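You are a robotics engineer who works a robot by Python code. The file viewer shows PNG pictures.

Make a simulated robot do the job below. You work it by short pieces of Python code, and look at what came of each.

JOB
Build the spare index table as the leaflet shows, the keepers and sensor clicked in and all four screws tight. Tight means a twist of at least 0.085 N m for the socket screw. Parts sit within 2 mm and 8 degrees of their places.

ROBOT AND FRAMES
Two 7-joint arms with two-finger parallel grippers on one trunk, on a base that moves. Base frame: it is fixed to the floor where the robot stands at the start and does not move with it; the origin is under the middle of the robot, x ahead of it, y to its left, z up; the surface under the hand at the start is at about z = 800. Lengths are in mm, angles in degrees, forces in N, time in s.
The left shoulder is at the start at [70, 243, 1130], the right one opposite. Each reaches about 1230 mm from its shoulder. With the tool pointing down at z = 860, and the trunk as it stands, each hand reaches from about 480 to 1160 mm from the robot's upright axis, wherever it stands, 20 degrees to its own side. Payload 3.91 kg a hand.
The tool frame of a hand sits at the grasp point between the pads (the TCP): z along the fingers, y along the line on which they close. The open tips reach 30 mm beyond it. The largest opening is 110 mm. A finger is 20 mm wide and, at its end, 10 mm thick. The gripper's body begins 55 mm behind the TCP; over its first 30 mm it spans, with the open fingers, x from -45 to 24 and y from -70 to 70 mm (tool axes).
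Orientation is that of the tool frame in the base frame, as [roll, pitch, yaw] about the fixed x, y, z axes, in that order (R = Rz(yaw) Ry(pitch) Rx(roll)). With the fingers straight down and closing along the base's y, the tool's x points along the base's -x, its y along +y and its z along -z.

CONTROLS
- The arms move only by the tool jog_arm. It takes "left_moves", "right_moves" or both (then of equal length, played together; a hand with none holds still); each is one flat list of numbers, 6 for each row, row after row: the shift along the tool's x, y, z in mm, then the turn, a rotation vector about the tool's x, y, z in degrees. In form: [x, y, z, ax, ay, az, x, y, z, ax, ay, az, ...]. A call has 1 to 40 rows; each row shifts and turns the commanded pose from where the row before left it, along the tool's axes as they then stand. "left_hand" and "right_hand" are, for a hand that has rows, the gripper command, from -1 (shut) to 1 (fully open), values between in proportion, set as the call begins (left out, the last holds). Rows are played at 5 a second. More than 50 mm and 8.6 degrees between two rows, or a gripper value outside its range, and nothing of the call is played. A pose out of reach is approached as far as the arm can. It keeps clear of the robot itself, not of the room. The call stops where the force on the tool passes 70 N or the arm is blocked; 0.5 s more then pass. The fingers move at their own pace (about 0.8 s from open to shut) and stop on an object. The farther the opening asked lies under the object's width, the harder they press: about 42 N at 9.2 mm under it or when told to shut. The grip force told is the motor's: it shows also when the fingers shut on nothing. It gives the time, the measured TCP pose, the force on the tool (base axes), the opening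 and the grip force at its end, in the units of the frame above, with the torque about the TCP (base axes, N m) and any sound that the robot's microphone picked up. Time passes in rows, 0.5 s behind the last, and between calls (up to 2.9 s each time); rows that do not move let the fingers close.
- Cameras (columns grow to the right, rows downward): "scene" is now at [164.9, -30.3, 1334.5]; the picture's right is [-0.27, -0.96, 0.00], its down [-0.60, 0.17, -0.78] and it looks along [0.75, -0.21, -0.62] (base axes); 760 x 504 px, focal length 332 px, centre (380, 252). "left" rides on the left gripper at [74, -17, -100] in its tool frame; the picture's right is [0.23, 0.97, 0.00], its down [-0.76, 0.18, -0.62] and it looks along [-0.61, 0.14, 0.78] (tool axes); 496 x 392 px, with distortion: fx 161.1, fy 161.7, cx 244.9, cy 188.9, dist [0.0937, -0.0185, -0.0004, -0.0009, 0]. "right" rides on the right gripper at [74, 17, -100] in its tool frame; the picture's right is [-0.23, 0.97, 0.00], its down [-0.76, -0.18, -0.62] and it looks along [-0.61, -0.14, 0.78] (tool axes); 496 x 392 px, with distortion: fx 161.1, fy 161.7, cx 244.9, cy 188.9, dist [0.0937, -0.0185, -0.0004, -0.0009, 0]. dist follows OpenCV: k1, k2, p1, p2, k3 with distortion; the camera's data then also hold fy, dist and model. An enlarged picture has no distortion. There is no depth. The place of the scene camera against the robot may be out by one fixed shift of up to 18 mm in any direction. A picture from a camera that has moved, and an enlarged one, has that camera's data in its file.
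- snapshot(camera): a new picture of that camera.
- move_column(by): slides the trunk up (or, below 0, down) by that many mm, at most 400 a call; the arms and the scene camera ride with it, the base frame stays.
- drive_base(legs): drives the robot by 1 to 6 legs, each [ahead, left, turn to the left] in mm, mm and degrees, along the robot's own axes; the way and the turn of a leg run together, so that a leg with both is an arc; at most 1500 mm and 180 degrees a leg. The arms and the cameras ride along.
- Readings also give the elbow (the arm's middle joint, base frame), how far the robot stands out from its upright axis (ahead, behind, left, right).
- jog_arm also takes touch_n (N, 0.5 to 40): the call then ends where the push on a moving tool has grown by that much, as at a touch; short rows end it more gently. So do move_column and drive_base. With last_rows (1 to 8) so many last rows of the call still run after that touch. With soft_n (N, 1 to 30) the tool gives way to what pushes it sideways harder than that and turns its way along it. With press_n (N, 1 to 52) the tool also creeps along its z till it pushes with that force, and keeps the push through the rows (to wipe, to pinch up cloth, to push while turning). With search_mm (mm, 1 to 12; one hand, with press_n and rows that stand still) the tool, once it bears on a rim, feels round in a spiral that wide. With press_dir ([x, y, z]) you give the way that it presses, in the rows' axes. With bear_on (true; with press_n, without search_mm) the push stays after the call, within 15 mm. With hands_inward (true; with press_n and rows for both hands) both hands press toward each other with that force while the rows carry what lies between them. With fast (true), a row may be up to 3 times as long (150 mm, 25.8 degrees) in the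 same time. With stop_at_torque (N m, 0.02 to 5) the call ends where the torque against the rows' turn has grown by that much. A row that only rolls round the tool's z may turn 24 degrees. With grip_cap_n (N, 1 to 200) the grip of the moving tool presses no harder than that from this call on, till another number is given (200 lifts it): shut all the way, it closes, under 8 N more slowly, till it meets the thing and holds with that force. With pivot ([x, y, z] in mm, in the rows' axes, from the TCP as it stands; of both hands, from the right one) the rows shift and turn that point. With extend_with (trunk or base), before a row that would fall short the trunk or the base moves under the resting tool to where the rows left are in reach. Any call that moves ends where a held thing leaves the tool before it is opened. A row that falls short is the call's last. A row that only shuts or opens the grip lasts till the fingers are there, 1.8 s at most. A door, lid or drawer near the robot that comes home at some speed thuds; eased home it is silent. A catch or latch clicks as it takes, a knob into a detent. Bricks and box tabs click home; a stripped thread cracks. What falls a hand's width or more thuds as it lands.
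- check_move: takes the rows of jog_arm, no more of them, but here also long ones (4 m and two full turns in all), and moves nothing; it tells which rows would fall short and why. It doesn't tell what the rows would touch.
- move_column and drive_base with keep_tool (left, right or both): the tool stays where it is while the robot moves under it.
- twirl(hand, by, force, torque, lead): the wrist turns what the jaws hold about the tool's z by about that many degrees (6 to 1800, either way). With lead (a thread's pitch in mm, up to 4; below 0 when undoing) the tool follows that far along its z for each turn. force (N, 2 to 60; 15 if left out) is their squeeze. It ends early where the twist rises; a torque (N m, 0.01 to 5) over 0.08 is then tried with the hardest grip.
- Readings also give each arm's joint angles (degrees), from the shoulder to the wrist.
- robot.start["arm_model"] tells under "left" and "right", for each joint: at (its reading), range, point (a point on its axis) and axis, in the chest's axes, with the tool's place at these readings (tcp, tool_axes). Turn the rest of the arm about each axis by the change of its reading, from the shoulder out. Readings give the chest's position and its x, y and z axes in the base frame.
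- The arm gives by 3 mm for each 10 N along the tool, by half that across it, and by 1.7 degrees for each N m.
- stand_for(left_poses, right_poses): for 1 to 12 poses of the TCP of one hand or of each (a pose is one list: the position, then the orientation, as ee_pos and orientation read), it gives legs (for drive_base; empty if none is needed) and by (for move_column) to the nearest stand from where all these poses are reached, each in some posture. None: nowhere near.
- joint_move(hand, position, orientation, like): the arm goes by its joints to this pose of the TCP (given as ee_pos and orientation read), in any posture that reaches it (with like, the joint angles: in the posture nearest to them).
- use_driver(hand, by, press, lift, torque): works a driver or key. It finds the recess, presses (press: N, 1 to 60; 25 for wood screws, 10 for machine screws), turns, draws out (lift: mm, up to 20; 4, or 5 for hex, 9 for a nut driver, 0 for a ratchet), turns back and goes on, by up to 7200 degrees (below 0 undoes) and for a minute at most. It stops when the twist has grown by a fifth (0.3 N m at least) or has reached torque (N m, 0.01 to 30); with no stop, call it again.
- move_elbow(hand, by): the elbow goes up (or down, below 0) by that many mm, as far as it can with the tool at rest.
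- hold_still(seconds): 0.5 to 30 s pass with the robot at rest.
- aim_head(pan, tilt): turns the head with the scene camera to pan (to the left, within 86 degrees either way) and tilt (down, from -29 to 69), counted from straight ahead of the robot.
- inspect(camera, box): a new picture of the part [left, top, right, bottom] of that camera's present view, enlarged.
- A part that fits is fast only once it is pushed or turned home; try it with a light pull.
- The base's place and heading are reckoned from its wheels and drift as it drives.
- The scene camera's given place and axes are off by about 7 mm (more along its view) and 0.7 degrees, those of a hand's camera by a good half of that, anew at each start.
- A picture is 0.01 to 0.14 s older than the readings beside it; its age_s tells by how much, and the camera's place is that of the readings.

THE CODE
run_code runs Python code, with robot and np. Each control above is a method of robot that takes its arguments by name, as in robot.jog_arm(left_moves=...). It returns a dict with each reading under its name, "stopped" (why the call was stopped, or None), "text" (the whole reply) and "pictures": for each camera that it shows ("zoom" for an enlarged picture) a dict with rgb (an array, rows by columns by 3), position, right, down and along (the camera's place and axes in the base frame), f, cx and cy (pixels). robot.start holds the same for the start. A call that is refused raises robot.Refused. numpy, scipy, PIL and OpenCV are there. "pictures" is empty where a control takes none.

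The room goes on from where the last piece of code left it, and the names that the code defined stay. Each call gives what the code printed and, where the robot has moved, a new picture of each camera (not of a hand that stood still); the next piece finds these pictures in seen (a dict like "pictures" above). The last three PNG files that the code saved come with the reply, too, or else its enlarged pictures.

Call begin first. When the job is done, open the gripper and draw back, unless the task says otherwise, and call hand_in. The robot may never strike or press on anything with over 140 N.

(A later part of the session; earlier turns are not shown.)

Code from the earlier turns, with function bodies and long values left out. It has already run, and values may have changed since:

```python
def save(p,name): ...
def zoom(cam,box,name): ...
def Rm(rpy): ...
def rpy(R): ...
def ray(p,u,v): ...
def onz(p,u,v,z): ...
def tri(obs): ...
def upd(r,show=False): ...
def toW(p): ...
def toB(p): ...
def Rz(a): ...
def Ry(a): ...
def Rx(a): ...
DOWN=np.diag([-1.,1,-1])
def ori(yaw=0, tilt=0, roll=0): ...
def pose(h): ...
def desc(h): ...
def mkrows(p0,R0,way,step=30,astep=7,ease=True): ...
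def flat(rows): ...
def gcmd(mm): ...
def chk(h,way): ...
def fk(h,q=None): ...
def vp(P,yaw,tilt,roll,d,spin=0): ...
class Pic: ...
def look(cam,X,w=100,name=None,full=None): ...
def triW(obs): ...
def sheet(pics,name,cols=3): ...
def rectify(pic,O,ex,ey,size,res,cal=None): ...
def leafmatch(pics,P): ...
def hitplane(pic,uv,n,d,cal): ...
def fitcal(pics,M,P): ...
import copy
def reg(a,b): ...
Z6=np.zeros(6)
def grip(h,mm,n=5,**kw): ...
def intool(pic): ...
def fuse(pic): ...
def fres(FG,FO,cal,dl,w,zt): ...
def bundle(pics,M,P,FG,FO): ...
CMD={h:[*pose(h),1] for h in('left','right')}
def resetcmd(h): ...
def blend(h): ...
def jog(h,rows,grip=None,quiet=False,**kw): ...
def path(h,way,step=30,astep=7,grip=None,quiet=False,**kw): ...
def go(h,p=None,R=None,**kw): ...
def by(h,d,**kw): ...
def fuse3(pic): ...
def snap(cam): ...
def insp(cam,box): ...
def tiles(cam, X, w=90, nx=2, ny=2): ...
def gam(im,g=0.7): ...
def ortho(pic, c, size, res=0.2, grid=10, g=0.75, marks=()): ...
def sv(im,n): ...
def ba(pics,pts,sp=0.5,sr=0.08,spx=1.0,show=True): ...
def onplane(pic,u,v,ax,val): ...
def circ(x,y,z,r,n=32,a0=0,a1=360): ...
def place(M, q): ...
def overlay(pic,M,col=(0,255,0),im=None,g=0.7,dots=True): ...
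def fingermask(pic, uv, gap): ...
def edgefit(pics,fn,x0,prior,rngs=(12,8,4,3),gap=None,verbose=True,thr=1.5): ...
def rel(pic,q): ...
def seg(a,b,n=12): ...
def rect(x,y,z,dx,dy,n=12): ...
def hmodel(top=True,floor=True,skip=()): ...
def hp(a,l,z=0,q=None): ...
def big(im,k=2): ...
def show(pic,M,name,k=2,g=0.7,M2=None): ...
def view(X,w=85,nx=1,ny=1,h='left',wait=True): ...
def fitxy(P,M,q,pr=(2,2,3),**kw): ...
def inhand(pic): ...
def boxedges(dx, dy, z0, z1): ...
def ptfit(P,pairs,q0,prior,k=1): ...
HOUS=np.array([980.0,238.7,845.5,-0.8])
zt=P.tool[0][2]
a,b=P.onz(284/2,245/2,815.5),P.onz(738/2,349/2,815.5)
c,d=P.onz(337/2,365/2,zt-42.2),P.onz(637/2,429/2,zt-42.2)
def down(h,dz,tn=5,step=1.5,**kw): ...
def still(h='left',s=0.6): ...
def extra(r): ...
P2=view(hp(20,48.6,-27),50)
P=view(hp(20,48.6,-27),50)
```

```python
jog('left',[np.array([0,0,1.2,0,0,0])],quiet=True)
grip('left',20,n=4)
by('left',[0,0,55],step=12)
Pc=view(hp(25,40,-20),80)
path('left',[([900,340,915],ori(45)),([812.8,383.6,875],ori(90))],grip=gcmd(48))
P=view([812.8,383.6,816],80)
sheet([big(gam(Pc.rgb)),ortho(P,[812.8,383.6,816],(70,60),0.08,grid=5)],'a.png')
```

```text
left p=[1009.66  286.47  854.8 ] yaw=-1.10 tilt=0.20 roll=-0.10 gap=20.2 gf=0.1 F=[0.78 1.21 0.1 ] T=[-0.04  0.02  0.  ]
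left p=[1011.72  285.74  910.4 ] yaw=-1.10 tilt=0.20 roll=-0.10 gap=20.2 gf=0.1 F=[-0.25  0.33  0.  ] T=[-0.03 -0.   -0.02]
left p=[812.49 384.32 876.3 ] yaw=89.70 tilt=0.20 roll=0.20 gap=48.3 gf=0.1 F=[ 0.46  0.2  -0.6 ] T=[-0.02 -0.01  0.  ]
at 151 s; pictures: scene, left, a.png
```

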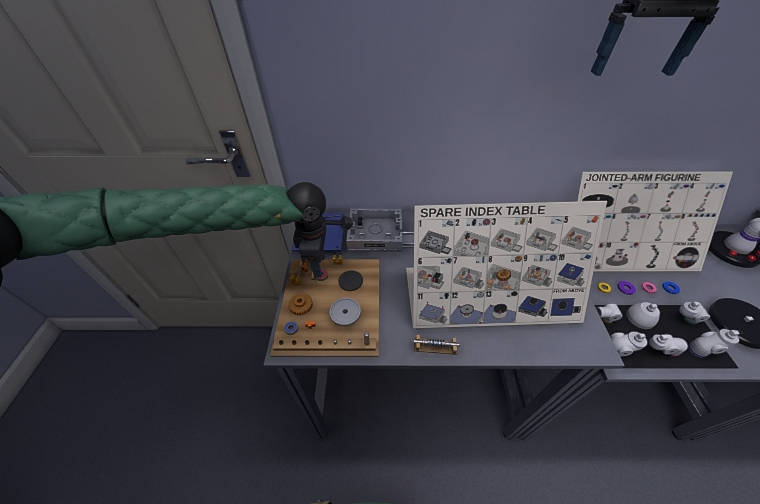

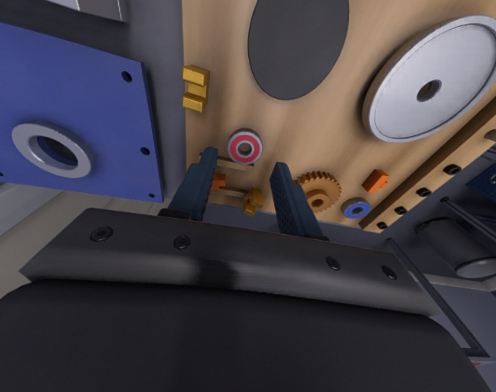

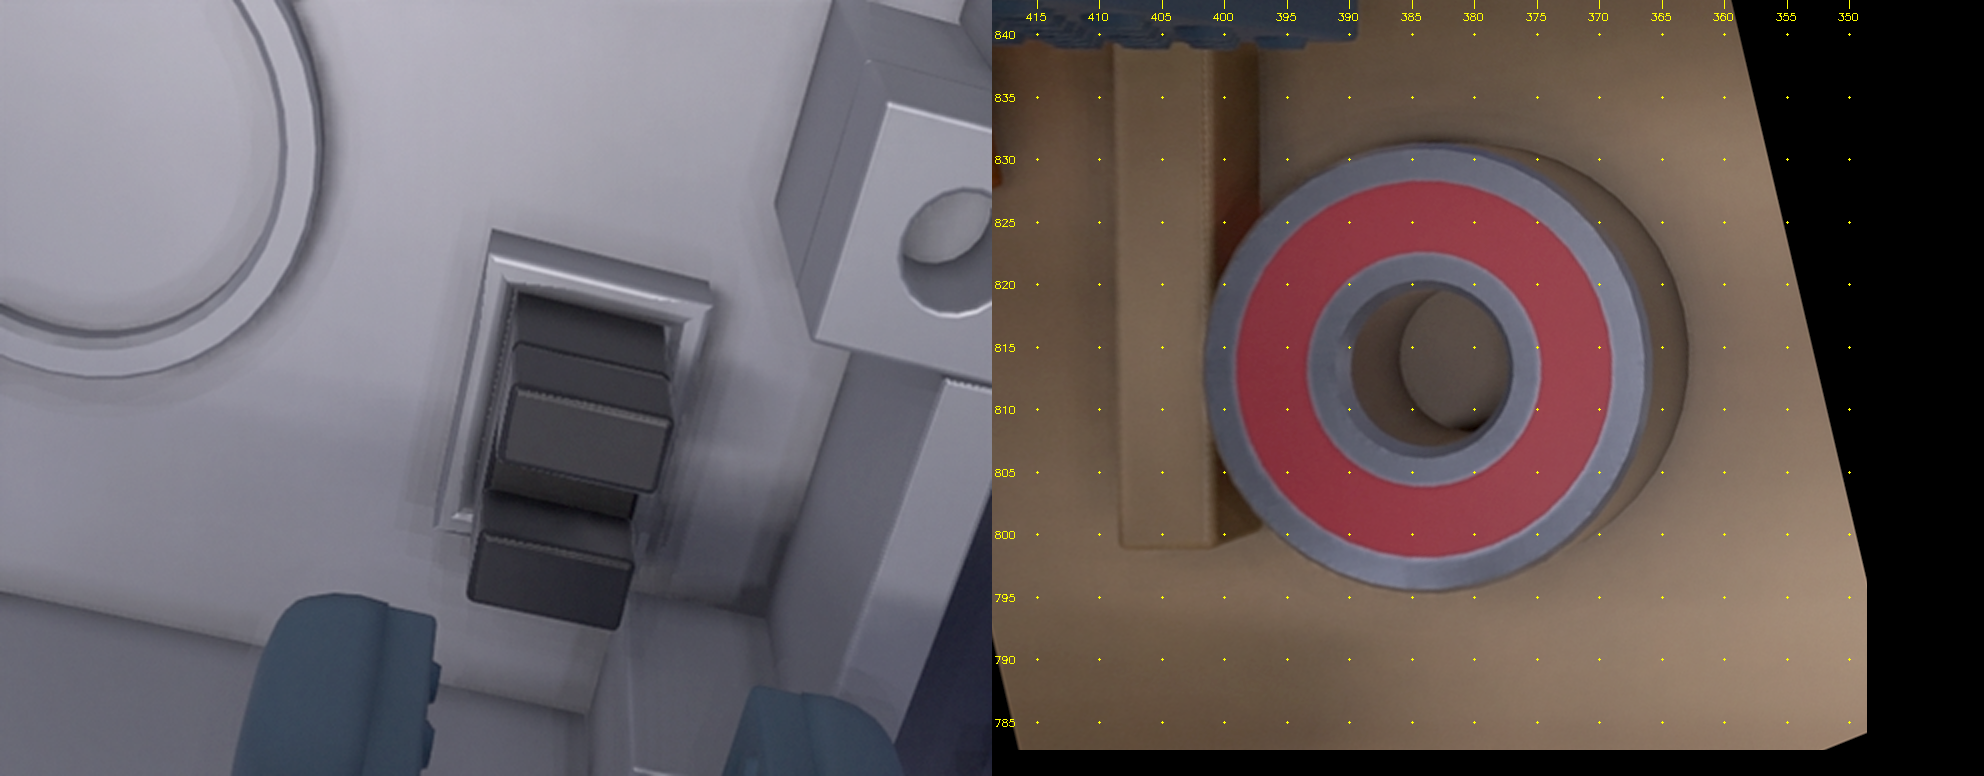

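```python
BRG=[circ(0,0,0,15.1,40),circ(0,0,0,9.3,32)]
x=edgefit(P,lambda x:[circ(x[0],x[1],816,x[2],40),circ(x[0],x[1],816,x[3],32)],[813.4,383.9,15.1,9.3],[1,1,.5,.5],rngs=(5,3,2))
go('left',[x[0],x[1]-0.3,843],step=8)
down('left',12,4,1);still();Pt=view([813,384,812],80);print('touch z',Pt.tool[0],Pt.raw[2])
go('left',[x[0],x[1]-0.3,Pt.tool[0][2]+4.3])
grip('left',0,n=8)
P1=view([813,384,812],80);print(P1.tool[0])
by('left',[0,-3,30],step=6)
P2=view(CMD['left'][0]-[0,0,25],80);T=inhand(P2)
sv(ortho(T,[0,0,-24.3],(60,50),0.08,grid=5),'a.png')
```

```text
fit [813.26 384.03  15.09   9.43] n 72 of 72 med|r| 0.05 in1px 1.00
left p=[814.44 384.85 843.8 ] yaw=89.60 tilt=0.20 roll=0.30 gap=48.3 gf=0.1 F=[ 0.62 -0.17  0.6 ] T=[ 0.02 -0.04 -0.01]
  >> stopped in row 9 (left hand): the force on the tool changed by as much as was asked; the commanded pose now lies on the row's line, as far along as the tool got | 
left p=[813.76 385.42 837.3 ] yaw=89.60 tilt=0.10 roll=0.20 gap=48.3 gf=0.0 F=[ 0.09 -0.94  1.8 ] T=[-0.02 -0.06 -0.05]
left p=[813.8  385.33 837.3 ] yaw=89.60 tilt=0.10 roll=0.20 gap=48.3 gf=0.0 F=[ 0.66 -0.26  1.9 ] T=[ 0.02  0.01 -0.04] 
touch z [813.22 385.05 837.49] [813.8  385.33 837.3 ]
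left p=[812.43 383.97 842.2 ] yaw=89.60 tilt=0.20 roll=0.30 gap=48.2 gf=0.1 F=[-0.69  0.57  0.3 ] T=[-0.02 -0.02  0.  ]
left p=[812.86 383.72 840.7 ] yaw=89.70 tilt=0.20 roll=0.30 gap=34.4 gf=41.6 F=[ 1.1  -2.03 -0.1 ] T=[-0.04  0.01  0.03]
[812.98 383.6  841.61]
left p=[812.68 381.9  871.  ] yaw=89.70 tilt=0.30 roll=0.30 gap=34.4 gf=41.9 F=[ 0.23 -0.77 -0.5 ] T=[0.   0.   0.03]
at 161 s; pictures: scene, left, a.png
```

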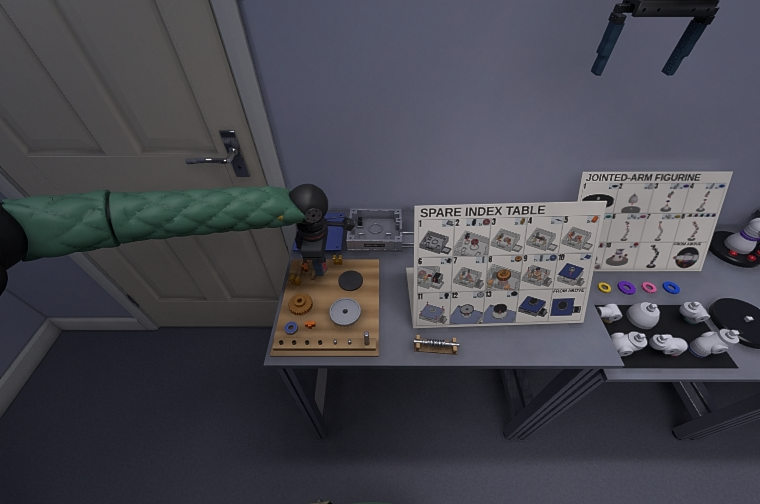

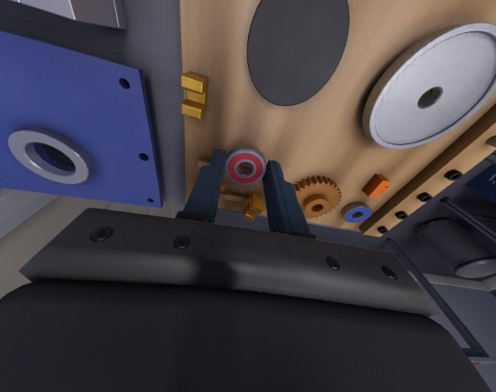

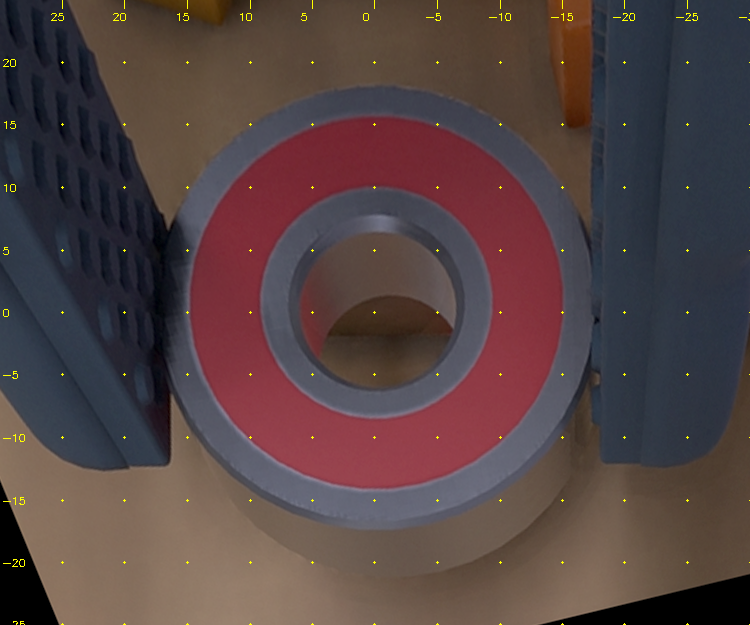

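```python
ZB=807.4
BRG=[circ(0,0,0,14.96,40),circ(0,0,0,9.35,32)]
qh=edgefit(T,lambda x:place(BRG,[*x,0]),[0.8,-0.2,-24.3],[2,2,2],rngs=(5,3,2))
HOUS[2]=846.3
tg=hp(15.6,0)
path('left',[([830,370,915],ori(80)),([tg[0]-qh[0],tg[1]-qh[1],910],ori(0)),([tg[0]-qh[0],tg[1]-qh[1],856],ori(0))],step=25)
P=view(hp(-5,0,-30),90,2,2)
show(P,place(hmodel(),HOUS),'a.png',k=1.5)
```

```text
fit [  0.81  -0.11 -24.34] n 72 of 72 med|r| 0.07 in1px 1.00
left p=[995.32 237.87 856.8 ] yaw=0.40 tilt=0.50 roll=0.20 gap=34.4 gf=41.7 F=[ 0.49 -0.11 -0.7 ] T=[ 0.03 -0.01 -0.02]
at 166 s; pictures: scene, left, a.png
```

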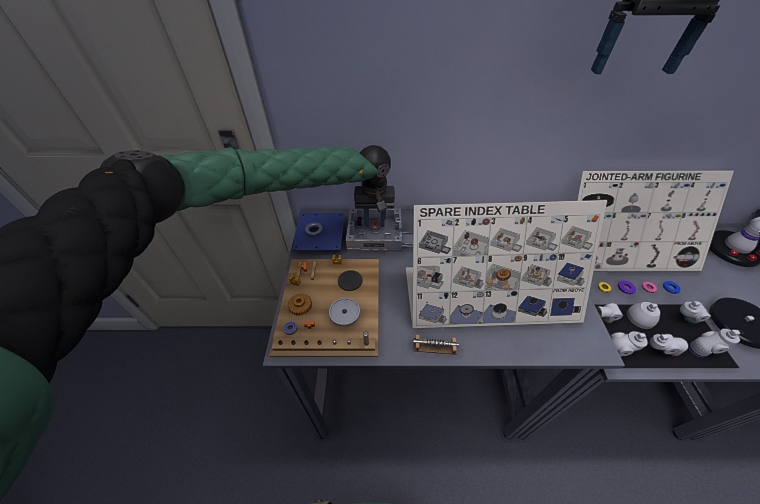

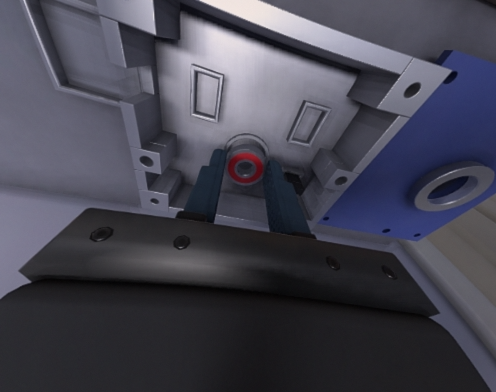

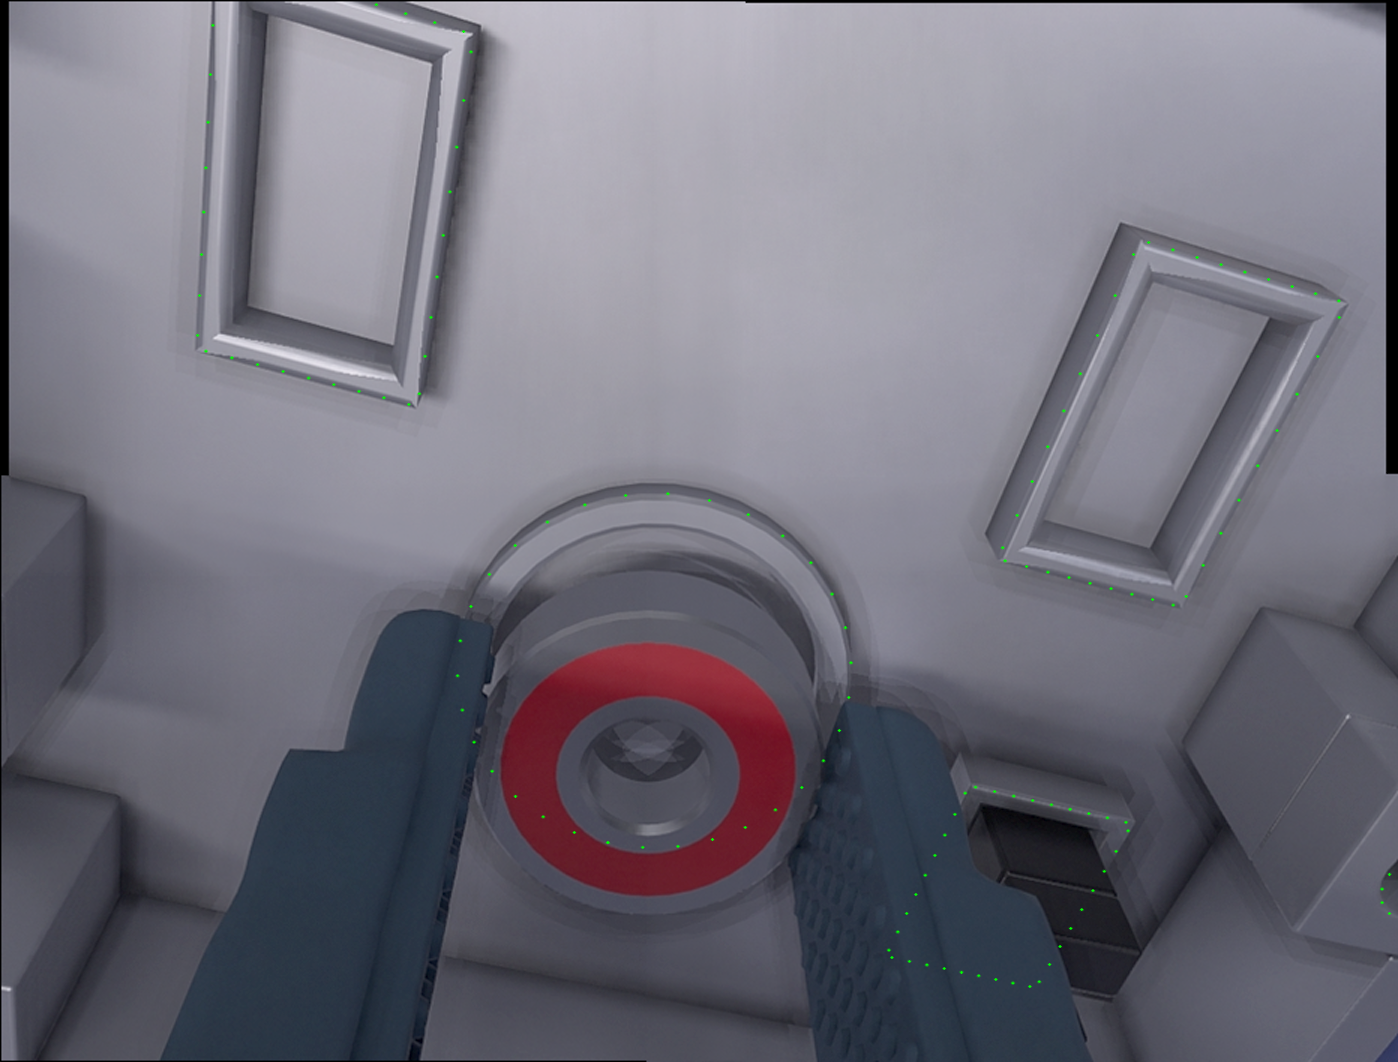

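```python
q=ptfit(P,[((-9,-50.9,-30),(196,350)),((-9,-30.1,-30),(417,408)),((-39.8,-30.1,-30),(475,36)),((-9,30.1,-30),(1000,561)),((-9,50.9,-30),(1182,608)),((-39.8,50.9,-30),(1347,304)),((-39.8,30.1,-30),(1140,241)),((17.3,59,-30),(1134,824))],HOUS,[3,3,1,1],1.5)
def partpos(P,off):  # where a point given in the hand frame is
    p,R=P.tool; return p+R@DOWN@np.array(off,float)
d=hp(15.6,0,0,q)-partpos(P,[qh[0],qh[1],-34]);print(d,P.tool[0]);d[2]=-4
by('left',d)
r=down('left',12,5,1);still()
P=view(hp(5,0,-30),70);print(P.tool[0]);sv(big(gam(P.rgb)),'a.png')
```

```text
pt [980.07 238.82 846.52  -0.76] res [0.7 0.4 0.8 1.2 0.4 0.7 0.7 0.7]
[-0.32  0.71 23.56] [994.95 237.93 856.96]
left p=[994.93 239.01 852.9 ] yaw=0.40 tilt=0.50 roll=0.20 gap=34.4 gf=42.0 F=[-0.65  0.48 -0.9 ] T=[ 0.03  0.01 -0.02]
  >> stopped in row 8 (left hand): the force on the tool changed by as much as was asked; the commanded pose now lies on the row's line, as far along as the tool got | 
left p=[995.22 239.57 848.4 ] yaw=0.40 tilt=0.50 roll=0.20 gap=34.4 gf=41.7 F=[-0.28 -1.1  -1.1 ] T=[ 0.04  0.02 -0.02]
left p=[995.22 239.57 848.4 ] yaw=0.40 tilt=0.50 roll=0.20 gap=34.4 gf=42.0 F=[ 0.29 -0.42  0.1 ] T=[0.01 0.   0.03] 
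[995.13 238.82 848.84]
at 170 s; pictures: scene, left, a.png
```

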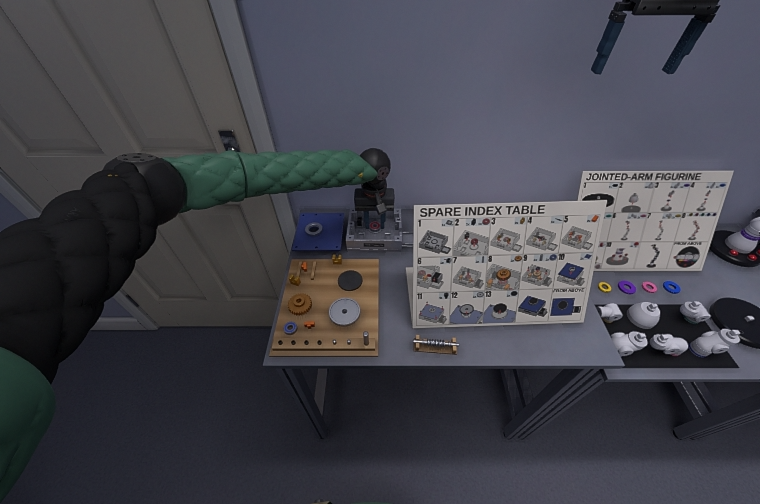

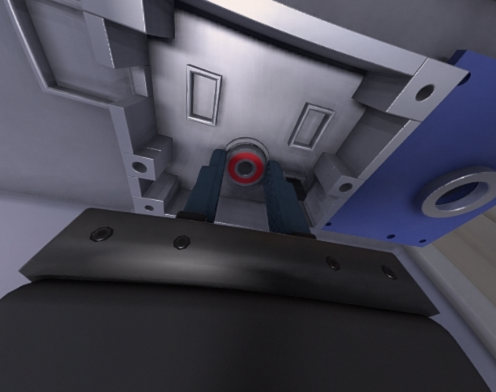

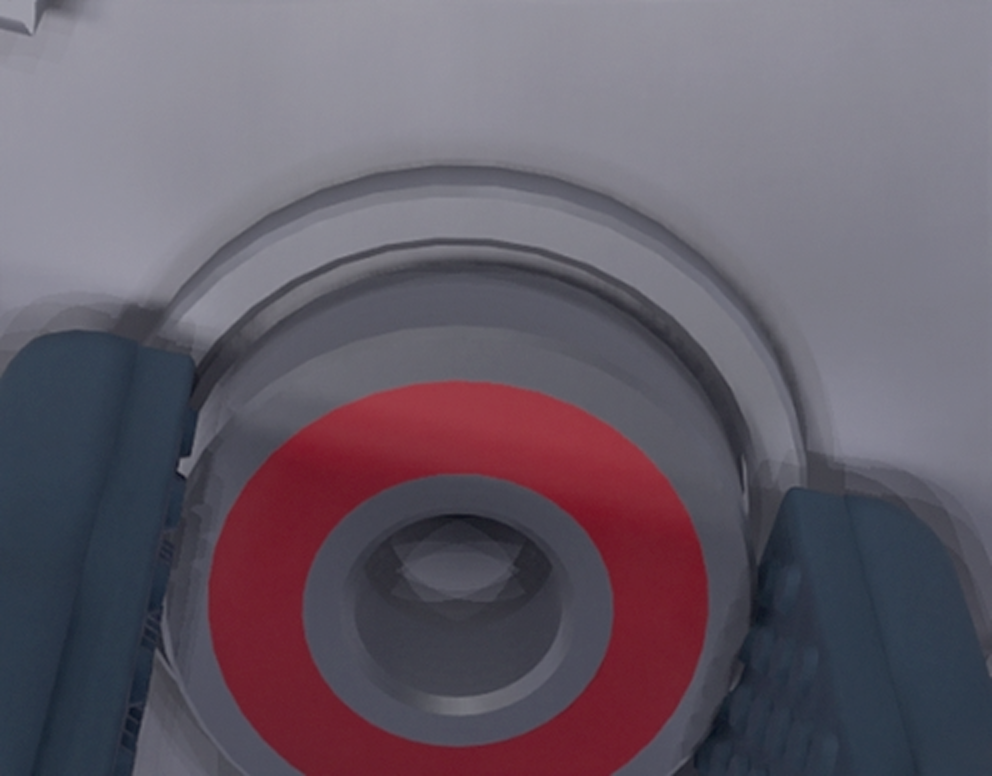

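```python
by('left',[0,0,2],quiet=True);by('left',[-1.5,-0.2,0])
r=down('left',10,6,1);still()
P=view(hp(5,0,-30),70);print(P.tool[0]);sv(big(gam(P.rgb)),'a.png')
```

```text
left p=[993.4  238.01 850.8 ] yaw=0.40 tilt=0.50 roll=0.20 gap=34.4 gf=42.1 F=[-0.58  0.07 -0.6 ] T=[ 0.   -0.01  0.  ]
  >> stopped in row 9 (left hand): the force on the tool changed by as much as was asked; the commanded pose now lies on the row's line, as far along as the tool got | 
left p=[993.8  240.59 845.1 ] yaw=0.10 tilt=-0.00 roll=-0.10 gap=34.4 gf=42.1 F=[-0.72 -0.86 -0.7 ] T=[ 0.    0.02 -0.02]
left p=[993.39 240.52 845.3 ] yaw=0.10 tilt=0.10 roll=-0.10 gap=34.4 gf=41.9 F=[ 0.99 -0.77 -0.8 ] T=[-0.04 -0.05 -0.02] 
[993.31 239.13 846.11]
at 174 s; pictures: scene, a.png
```

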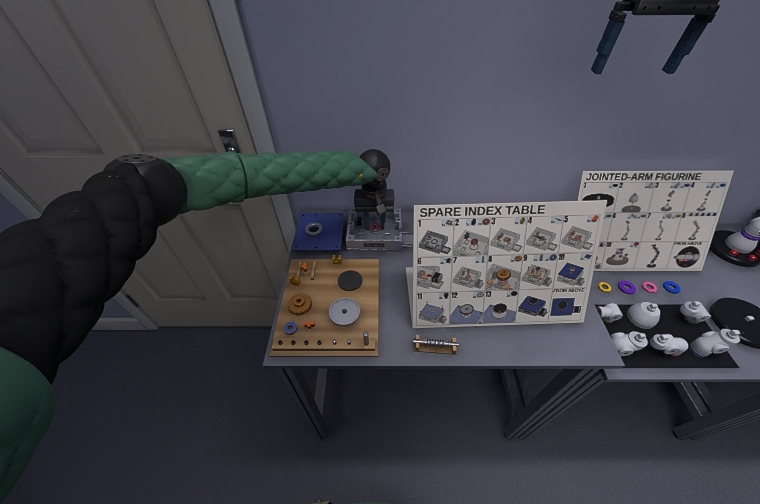

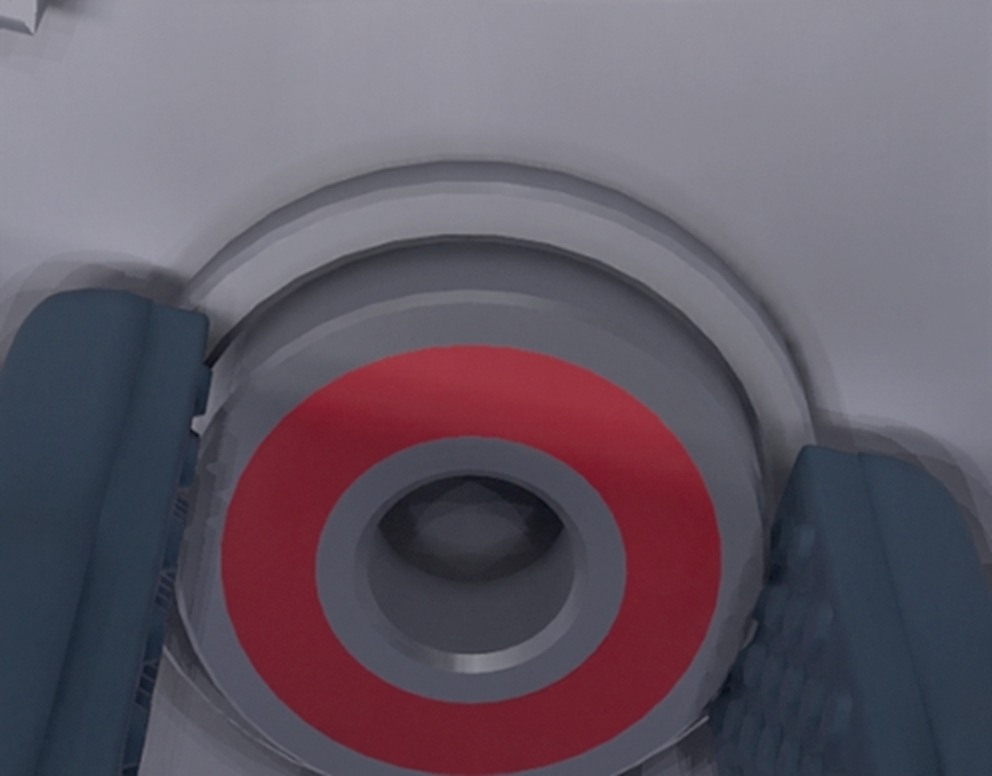

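```python
r=down('left',3,8,1)
grip('left',44,n=4)
by('left',[0,0,50],step=12);grip('left',110,n=3,quiet=True)
P=view(hp(0,0,-20),120,2,2)
q=edgefit(P,lambda q:place(hmodel(floor=False),q),HOUS,[3,3,3,2])
b=edgefit(rel(P,q),lambda x:place(BRG,[*x,0]),[15.6,0,-26],[2,2,2],rngs=(5,3,2))
show(P,place(hmodel(),q)+place(place(BRG,[*b,0]),q),'a.png',k=1.5)
```

```text
left p=[993.39 240.52 845.1 ] yaw=0.10 tilt=0.10 roll=0.00 gap=34.4 gf=41.6 F=[-0.6  -0.37  5.7 ] T=[0.01 0.06 0.  ]
left p=[993.32 240.93 844.9 ] yaw=0.10 tilt=0.10 roll=0.00 gap=44.6 gf=0.0 F=[-0.46 -0.2  -0.9 ] T=[-0.03  0.03  0.01]
left p=[993.28 239.27 892.6 ] yaw=0.10 tilt=0.10 roll=0.00 gap=44.6 gf=0.0 F=[-0.06 -0.35  0.2 ] T=[ 0.01  0.03 -0.01]
fit [979.54 238.72 845.01  -0.87] n 38 of 96 med|r| 0.17 in1px 0.87
fit [ 15.46   0.11 -23.85] n 72 of 72 med|r| 0.05 in1px 1.00
at 180 s; pictures: scene, left, a.png
```

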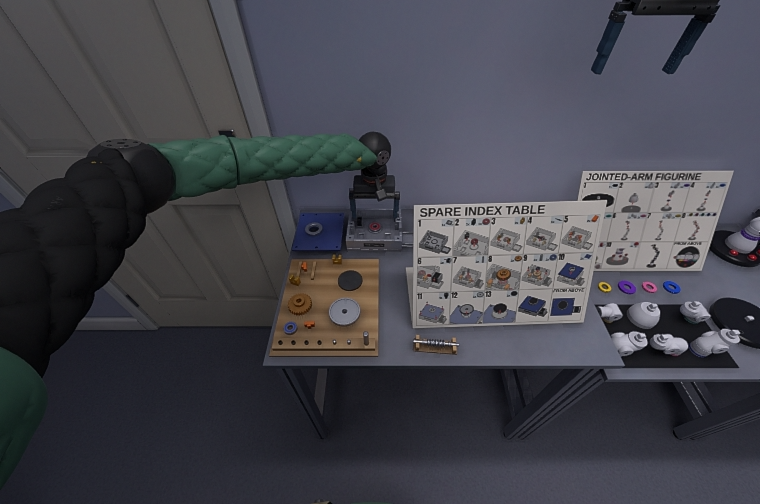

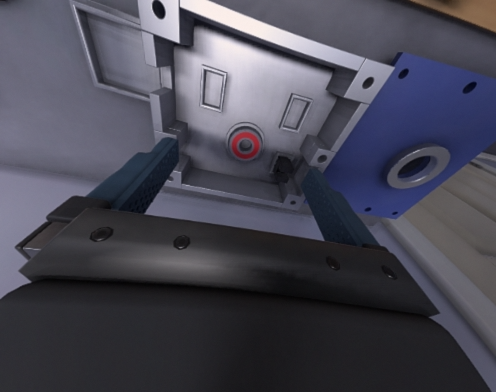

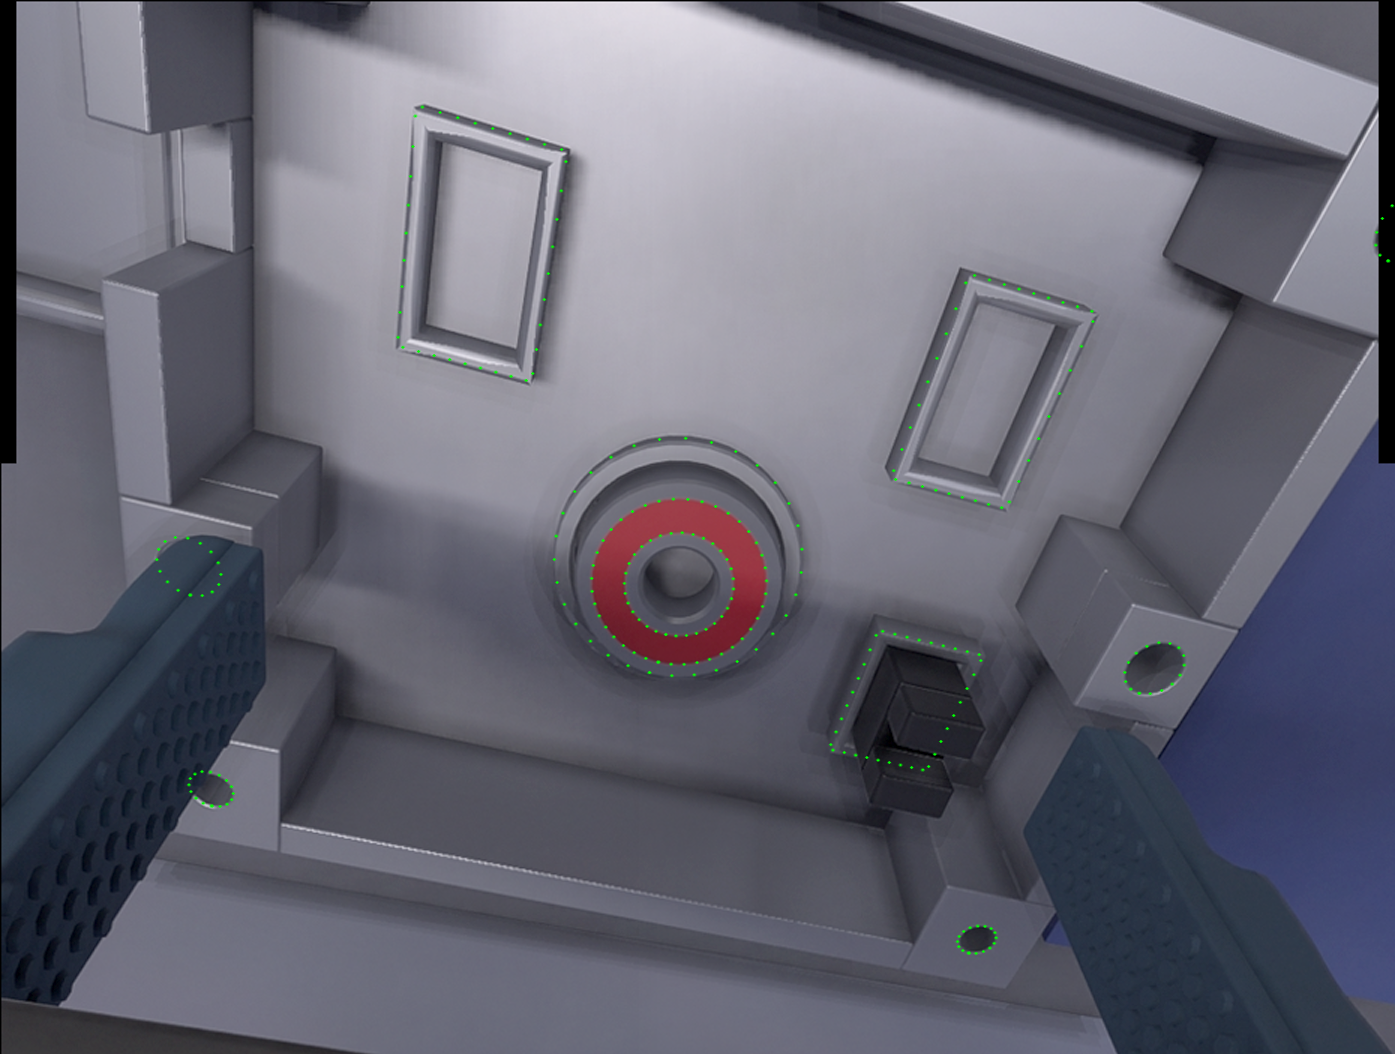

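```python
HOUS=np.array([979.5,238.7,846.3,-0.8])
BLK=rect(-8.5,0,0,7,14,8)+rect(8.5,0,0,7,14,8)
path('left',[([920,300,915],ori(45)),([861,342.9,880],ori(88.4))],grip=gcmd(26))
P=view([861,342.9,828],70)
sv(ortho(P,[861,342.9,833.4],(60,45),0.06,grid=5),'a.png')
```

```text
left p=[858.97 341.88 880.  ] yaw=88.50 tilt=-0.20 roll=-0.20 gap=26.3 gf=0.1 F=[ 0.27  0.12 -0.5 ] T=[0.02 0.01 0.01]
at 184 s; pictures: scene, left, a.png
```

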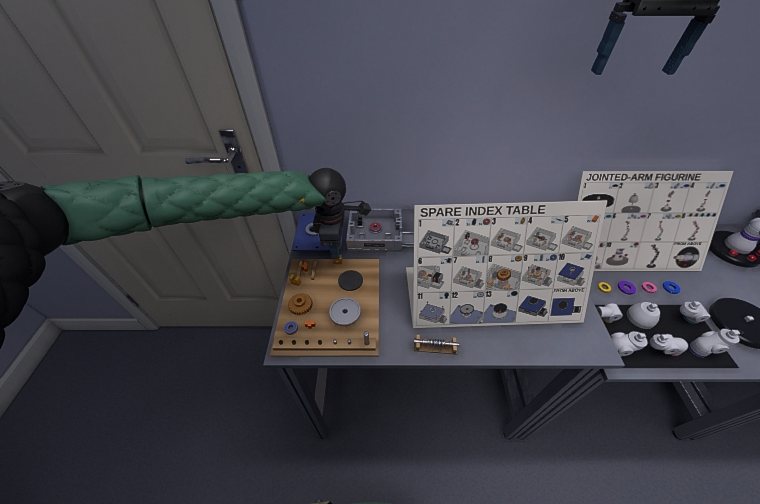

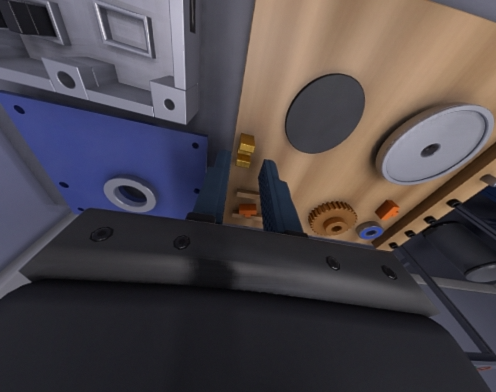

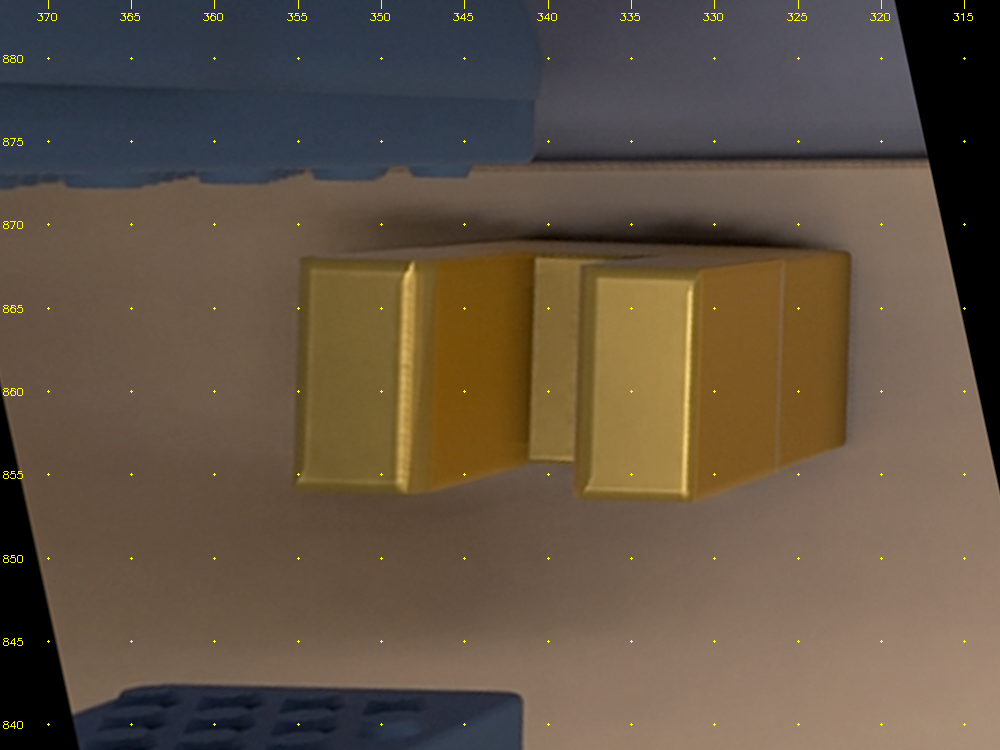

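```python
def shift(P,target,z=None,h='left',R=None,**kw):
    # move the tool from where picture P saw it to the target
    d=np.array(target,float)-P.tool[0][:len(target)]
    p=CMD[h][0].copy();p[:len(d)]+=d
    if z is not None: p[2]=z
    return go(h,p,R,**kw)
shift(P,[860.8,343.0],849,step=6,touch_n=5)
grip('left',0,n=7)
P1=view([861,343,825],70);zg=P1.tool[0][2];print(P1.tool[0])
by('left',[0,0,62],step=12)
tg=hp(-24.4,-40.5)
path('left',[([910,270,912],ori(45)),([tg[0]-0.7,tg[1],910],ori(HOUS[3])),([tg[0]-0.7,tg[1],864],ori(HOUS[3]))],step=25)
P=view(hp(-26,-40.5,-22),65);print(P.tool[0])
T=inhand(P)
BLKM=BLK+boxedges(24,14,-26,-2)
a=show(T,place(BLKM,[0,0,ZB+26-zg,0]),None)
sv(overlay((lambda d:(setattr(d,'rgb',a),setattr(d,'f',d.f*2),setattr(d,'fy',d.fy*2),setattr(d,'cx',d.cx*2),setattr(d,'cy',d.cy*2),d)[-1])(copy.copy(P)),place(hmodel(),HOUS),(255,60,60),a),'a.png')
```

```text
left p=[860.48 342.43 848.1 ] yaw=88.50 tilt=-0.20 roll=-0.20 gap=26.3 gf=0.0 F=[0.  0.  0.3] T=[-0.03  0.01 -0.01]
left p=[860.53 342.56 847.6 ] yaw=88.50 tilt=-0.10 roll=-0.10 gap=13.3 gf=41.7 F=[ 0.01  0.22 -0.9 ] T=[ 0.04  0.02 -0.02]
[861.   342.65 848.45]
left p=[860.26 343.43 911.1 ] yaw=88.50 tilt=-0.10 roll=-0.10 gap=13.3 gf=42.6 F=[-0.04  0.09 -0.2 ] T=[ 0.    0.   -0.02]
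left p=[953.27 198.22 863.5 ] yaw=-0.80 tilt=0.10 roll=0.20 gap=13.3 gf=41.7 F=[-0.08  0.18 -0.9 ] T=[-0.   -0.02  0.  ]
[953.37 197.95 864.28]
at 195 s; pictures: scene, left, a.png
```

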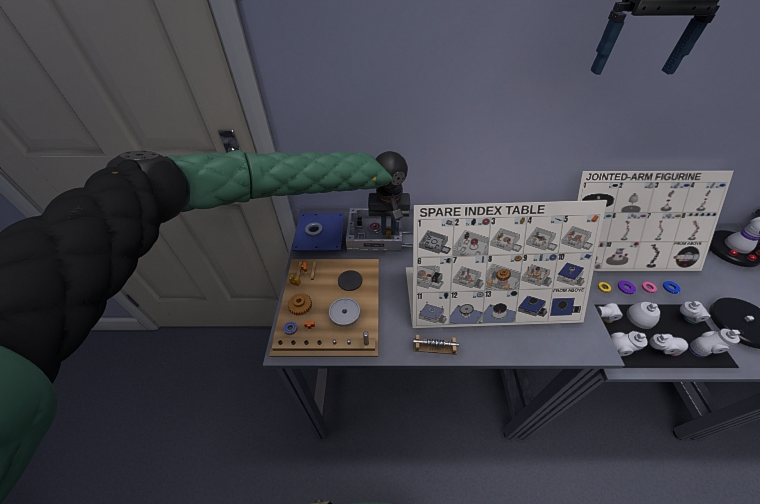

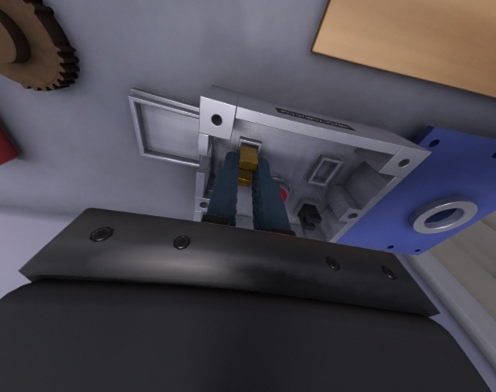

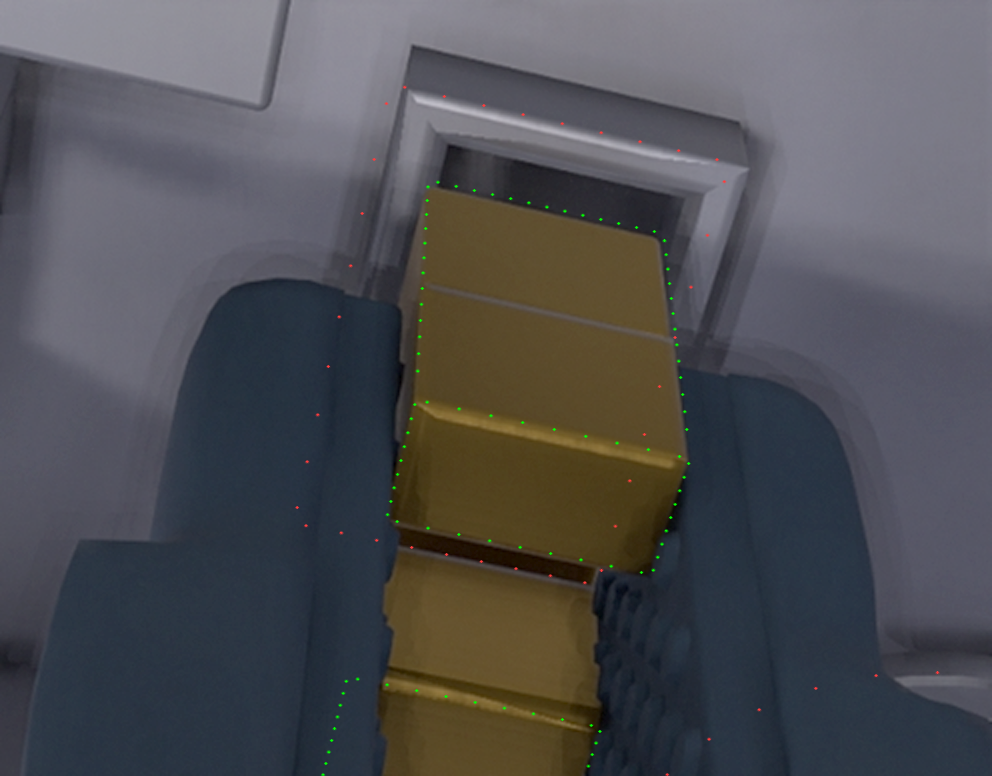

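```python
shift(P,[954.0,199.3],861)
r=down('left',13,5,1);still()
P=view(hp(-26,-40.5,-22),65);print(P.tool[0],'bottom',P.tool[0][2]-(zg-ZB));sv(big(gam(P.rgb)),'a.png')
```

```text
left p=[954.93 198.18 861.1 ] yaw=-0.70 tilt=0.10 roll=0.10 gap=13.3 gf=41.5 F=[-0.5  -0.11 -1.2 ] T=[-0.    0.01  0.  ]
  >> stopped in row 5 (left hand): the force on the tool changed by as much as was asked; the commanded pose now lies on the row's line, as far along as the tool got | 
left p=[955.98 199.51 859.4 ] yaw=-0.70 tilt=0.10 roll=0.10 gap=13.3 gf=41.5 F=[-0.23  0.77 -0.6 ] T=[-0.04 -0.01 -0.01]
left p=[955.81 199.66 859.4 ] yaw=-0.70 tilt=0.10 roll=0.10 gap=13.3 gf=42.4 F=[ 0.89 -1.03 -0.9 ] T=[ 0.   -0.01  0.01] 
[955.59 198.93 859.94] bottom 818.8930617729776
at 198 s; pictures: scene, left, a.png
```

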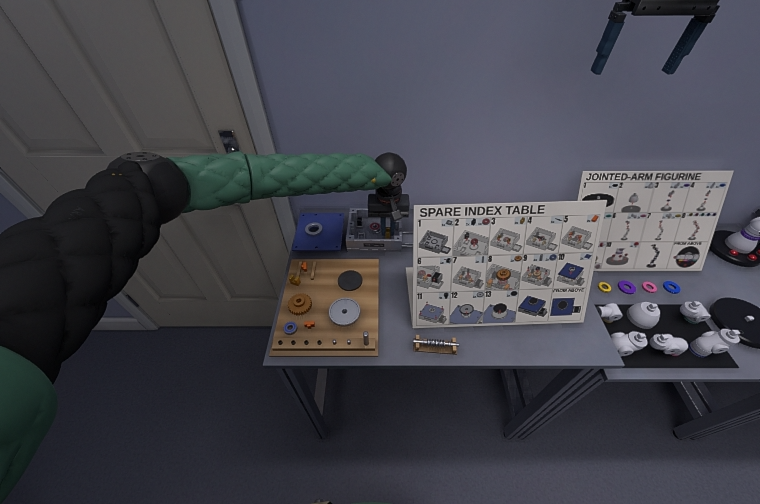

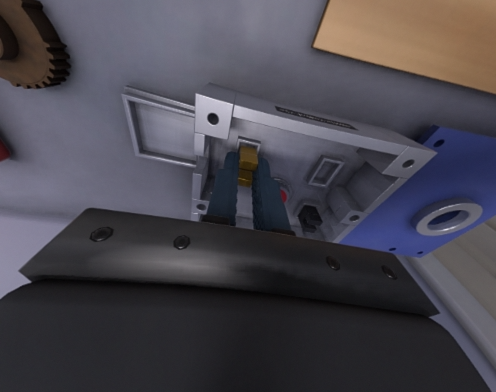

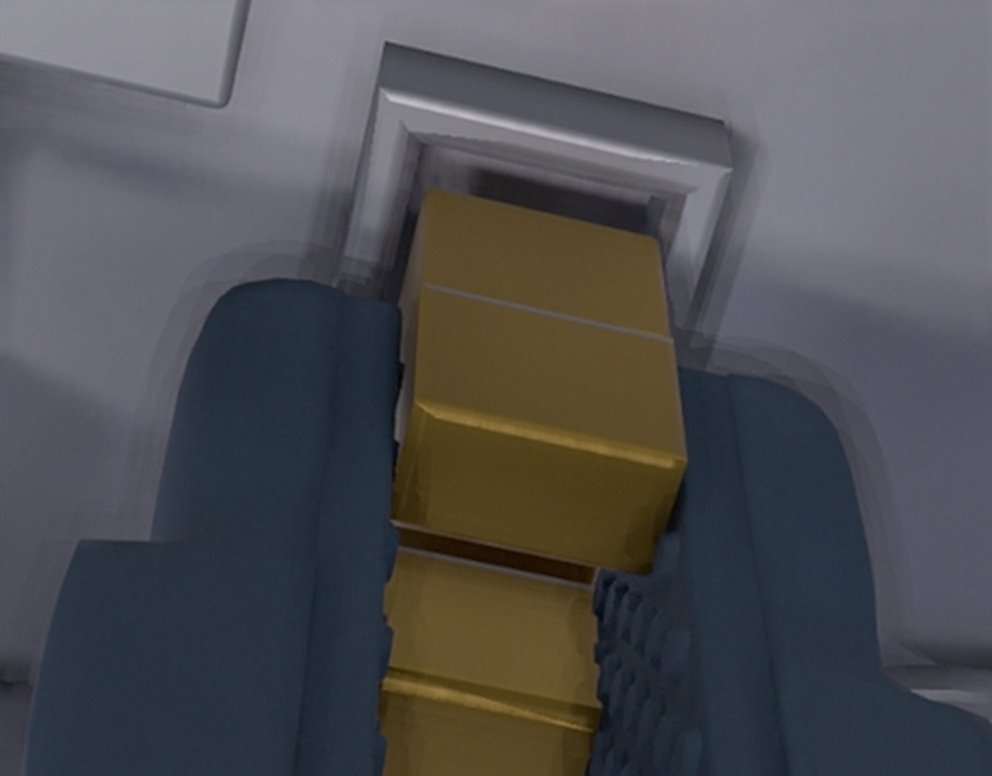

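```python
by('left',[0,0,1.5],quiet=True);by('left',[-2.3,0,0])
def search(h='left',mm=3,n=10,**kw):
    return jog(h,[Z6]*2,press_n=n,search_mm=mm,**kw)
r=search();still()
P=view(hp(-26,-40.5,-22),65);print(P.tool[0],'bottom',P.tool[0][2]-(zg-ZB));sv(big(gam(P.rgb)),'a.png')
```

```text
left p=[951.7  199.82 861.4 ] yaw=-0.80 tilt=0.10 roll=0.10 gap=13.3 gf=41.9 F=[-0.08  0.18  0.2 ] T=[-0.04  0.02 -0.01]
  >> stopped in row 2 (left hand): it sank and bears again, or is held from two sides; the commanded pose is now the measured one | the left tool went since the first touch: [0.5, -0.9, -6.2]
left p=[953.39 198.71 851.4 ] yaw=-0.80 tilt=-0.00 roll=0.10 gap=13.3 gf=41.4 F=[-0.31 -0.03  0.1 ] T=[-0.01  0.02  0.  ]
left p=[953.13 199.03 851.5 ] yaw=-0.70 tilt=0.10 roll=0.10 gap=13.3 gf=42.1 F=[-0.75  0.22 -0.1 ] T=[-0.02 -0.04 -0.02] 
[952.92 198.97 853.1 ] bottom 812.0559631457807
at 202 s; pictures: scene, left, a.png
```

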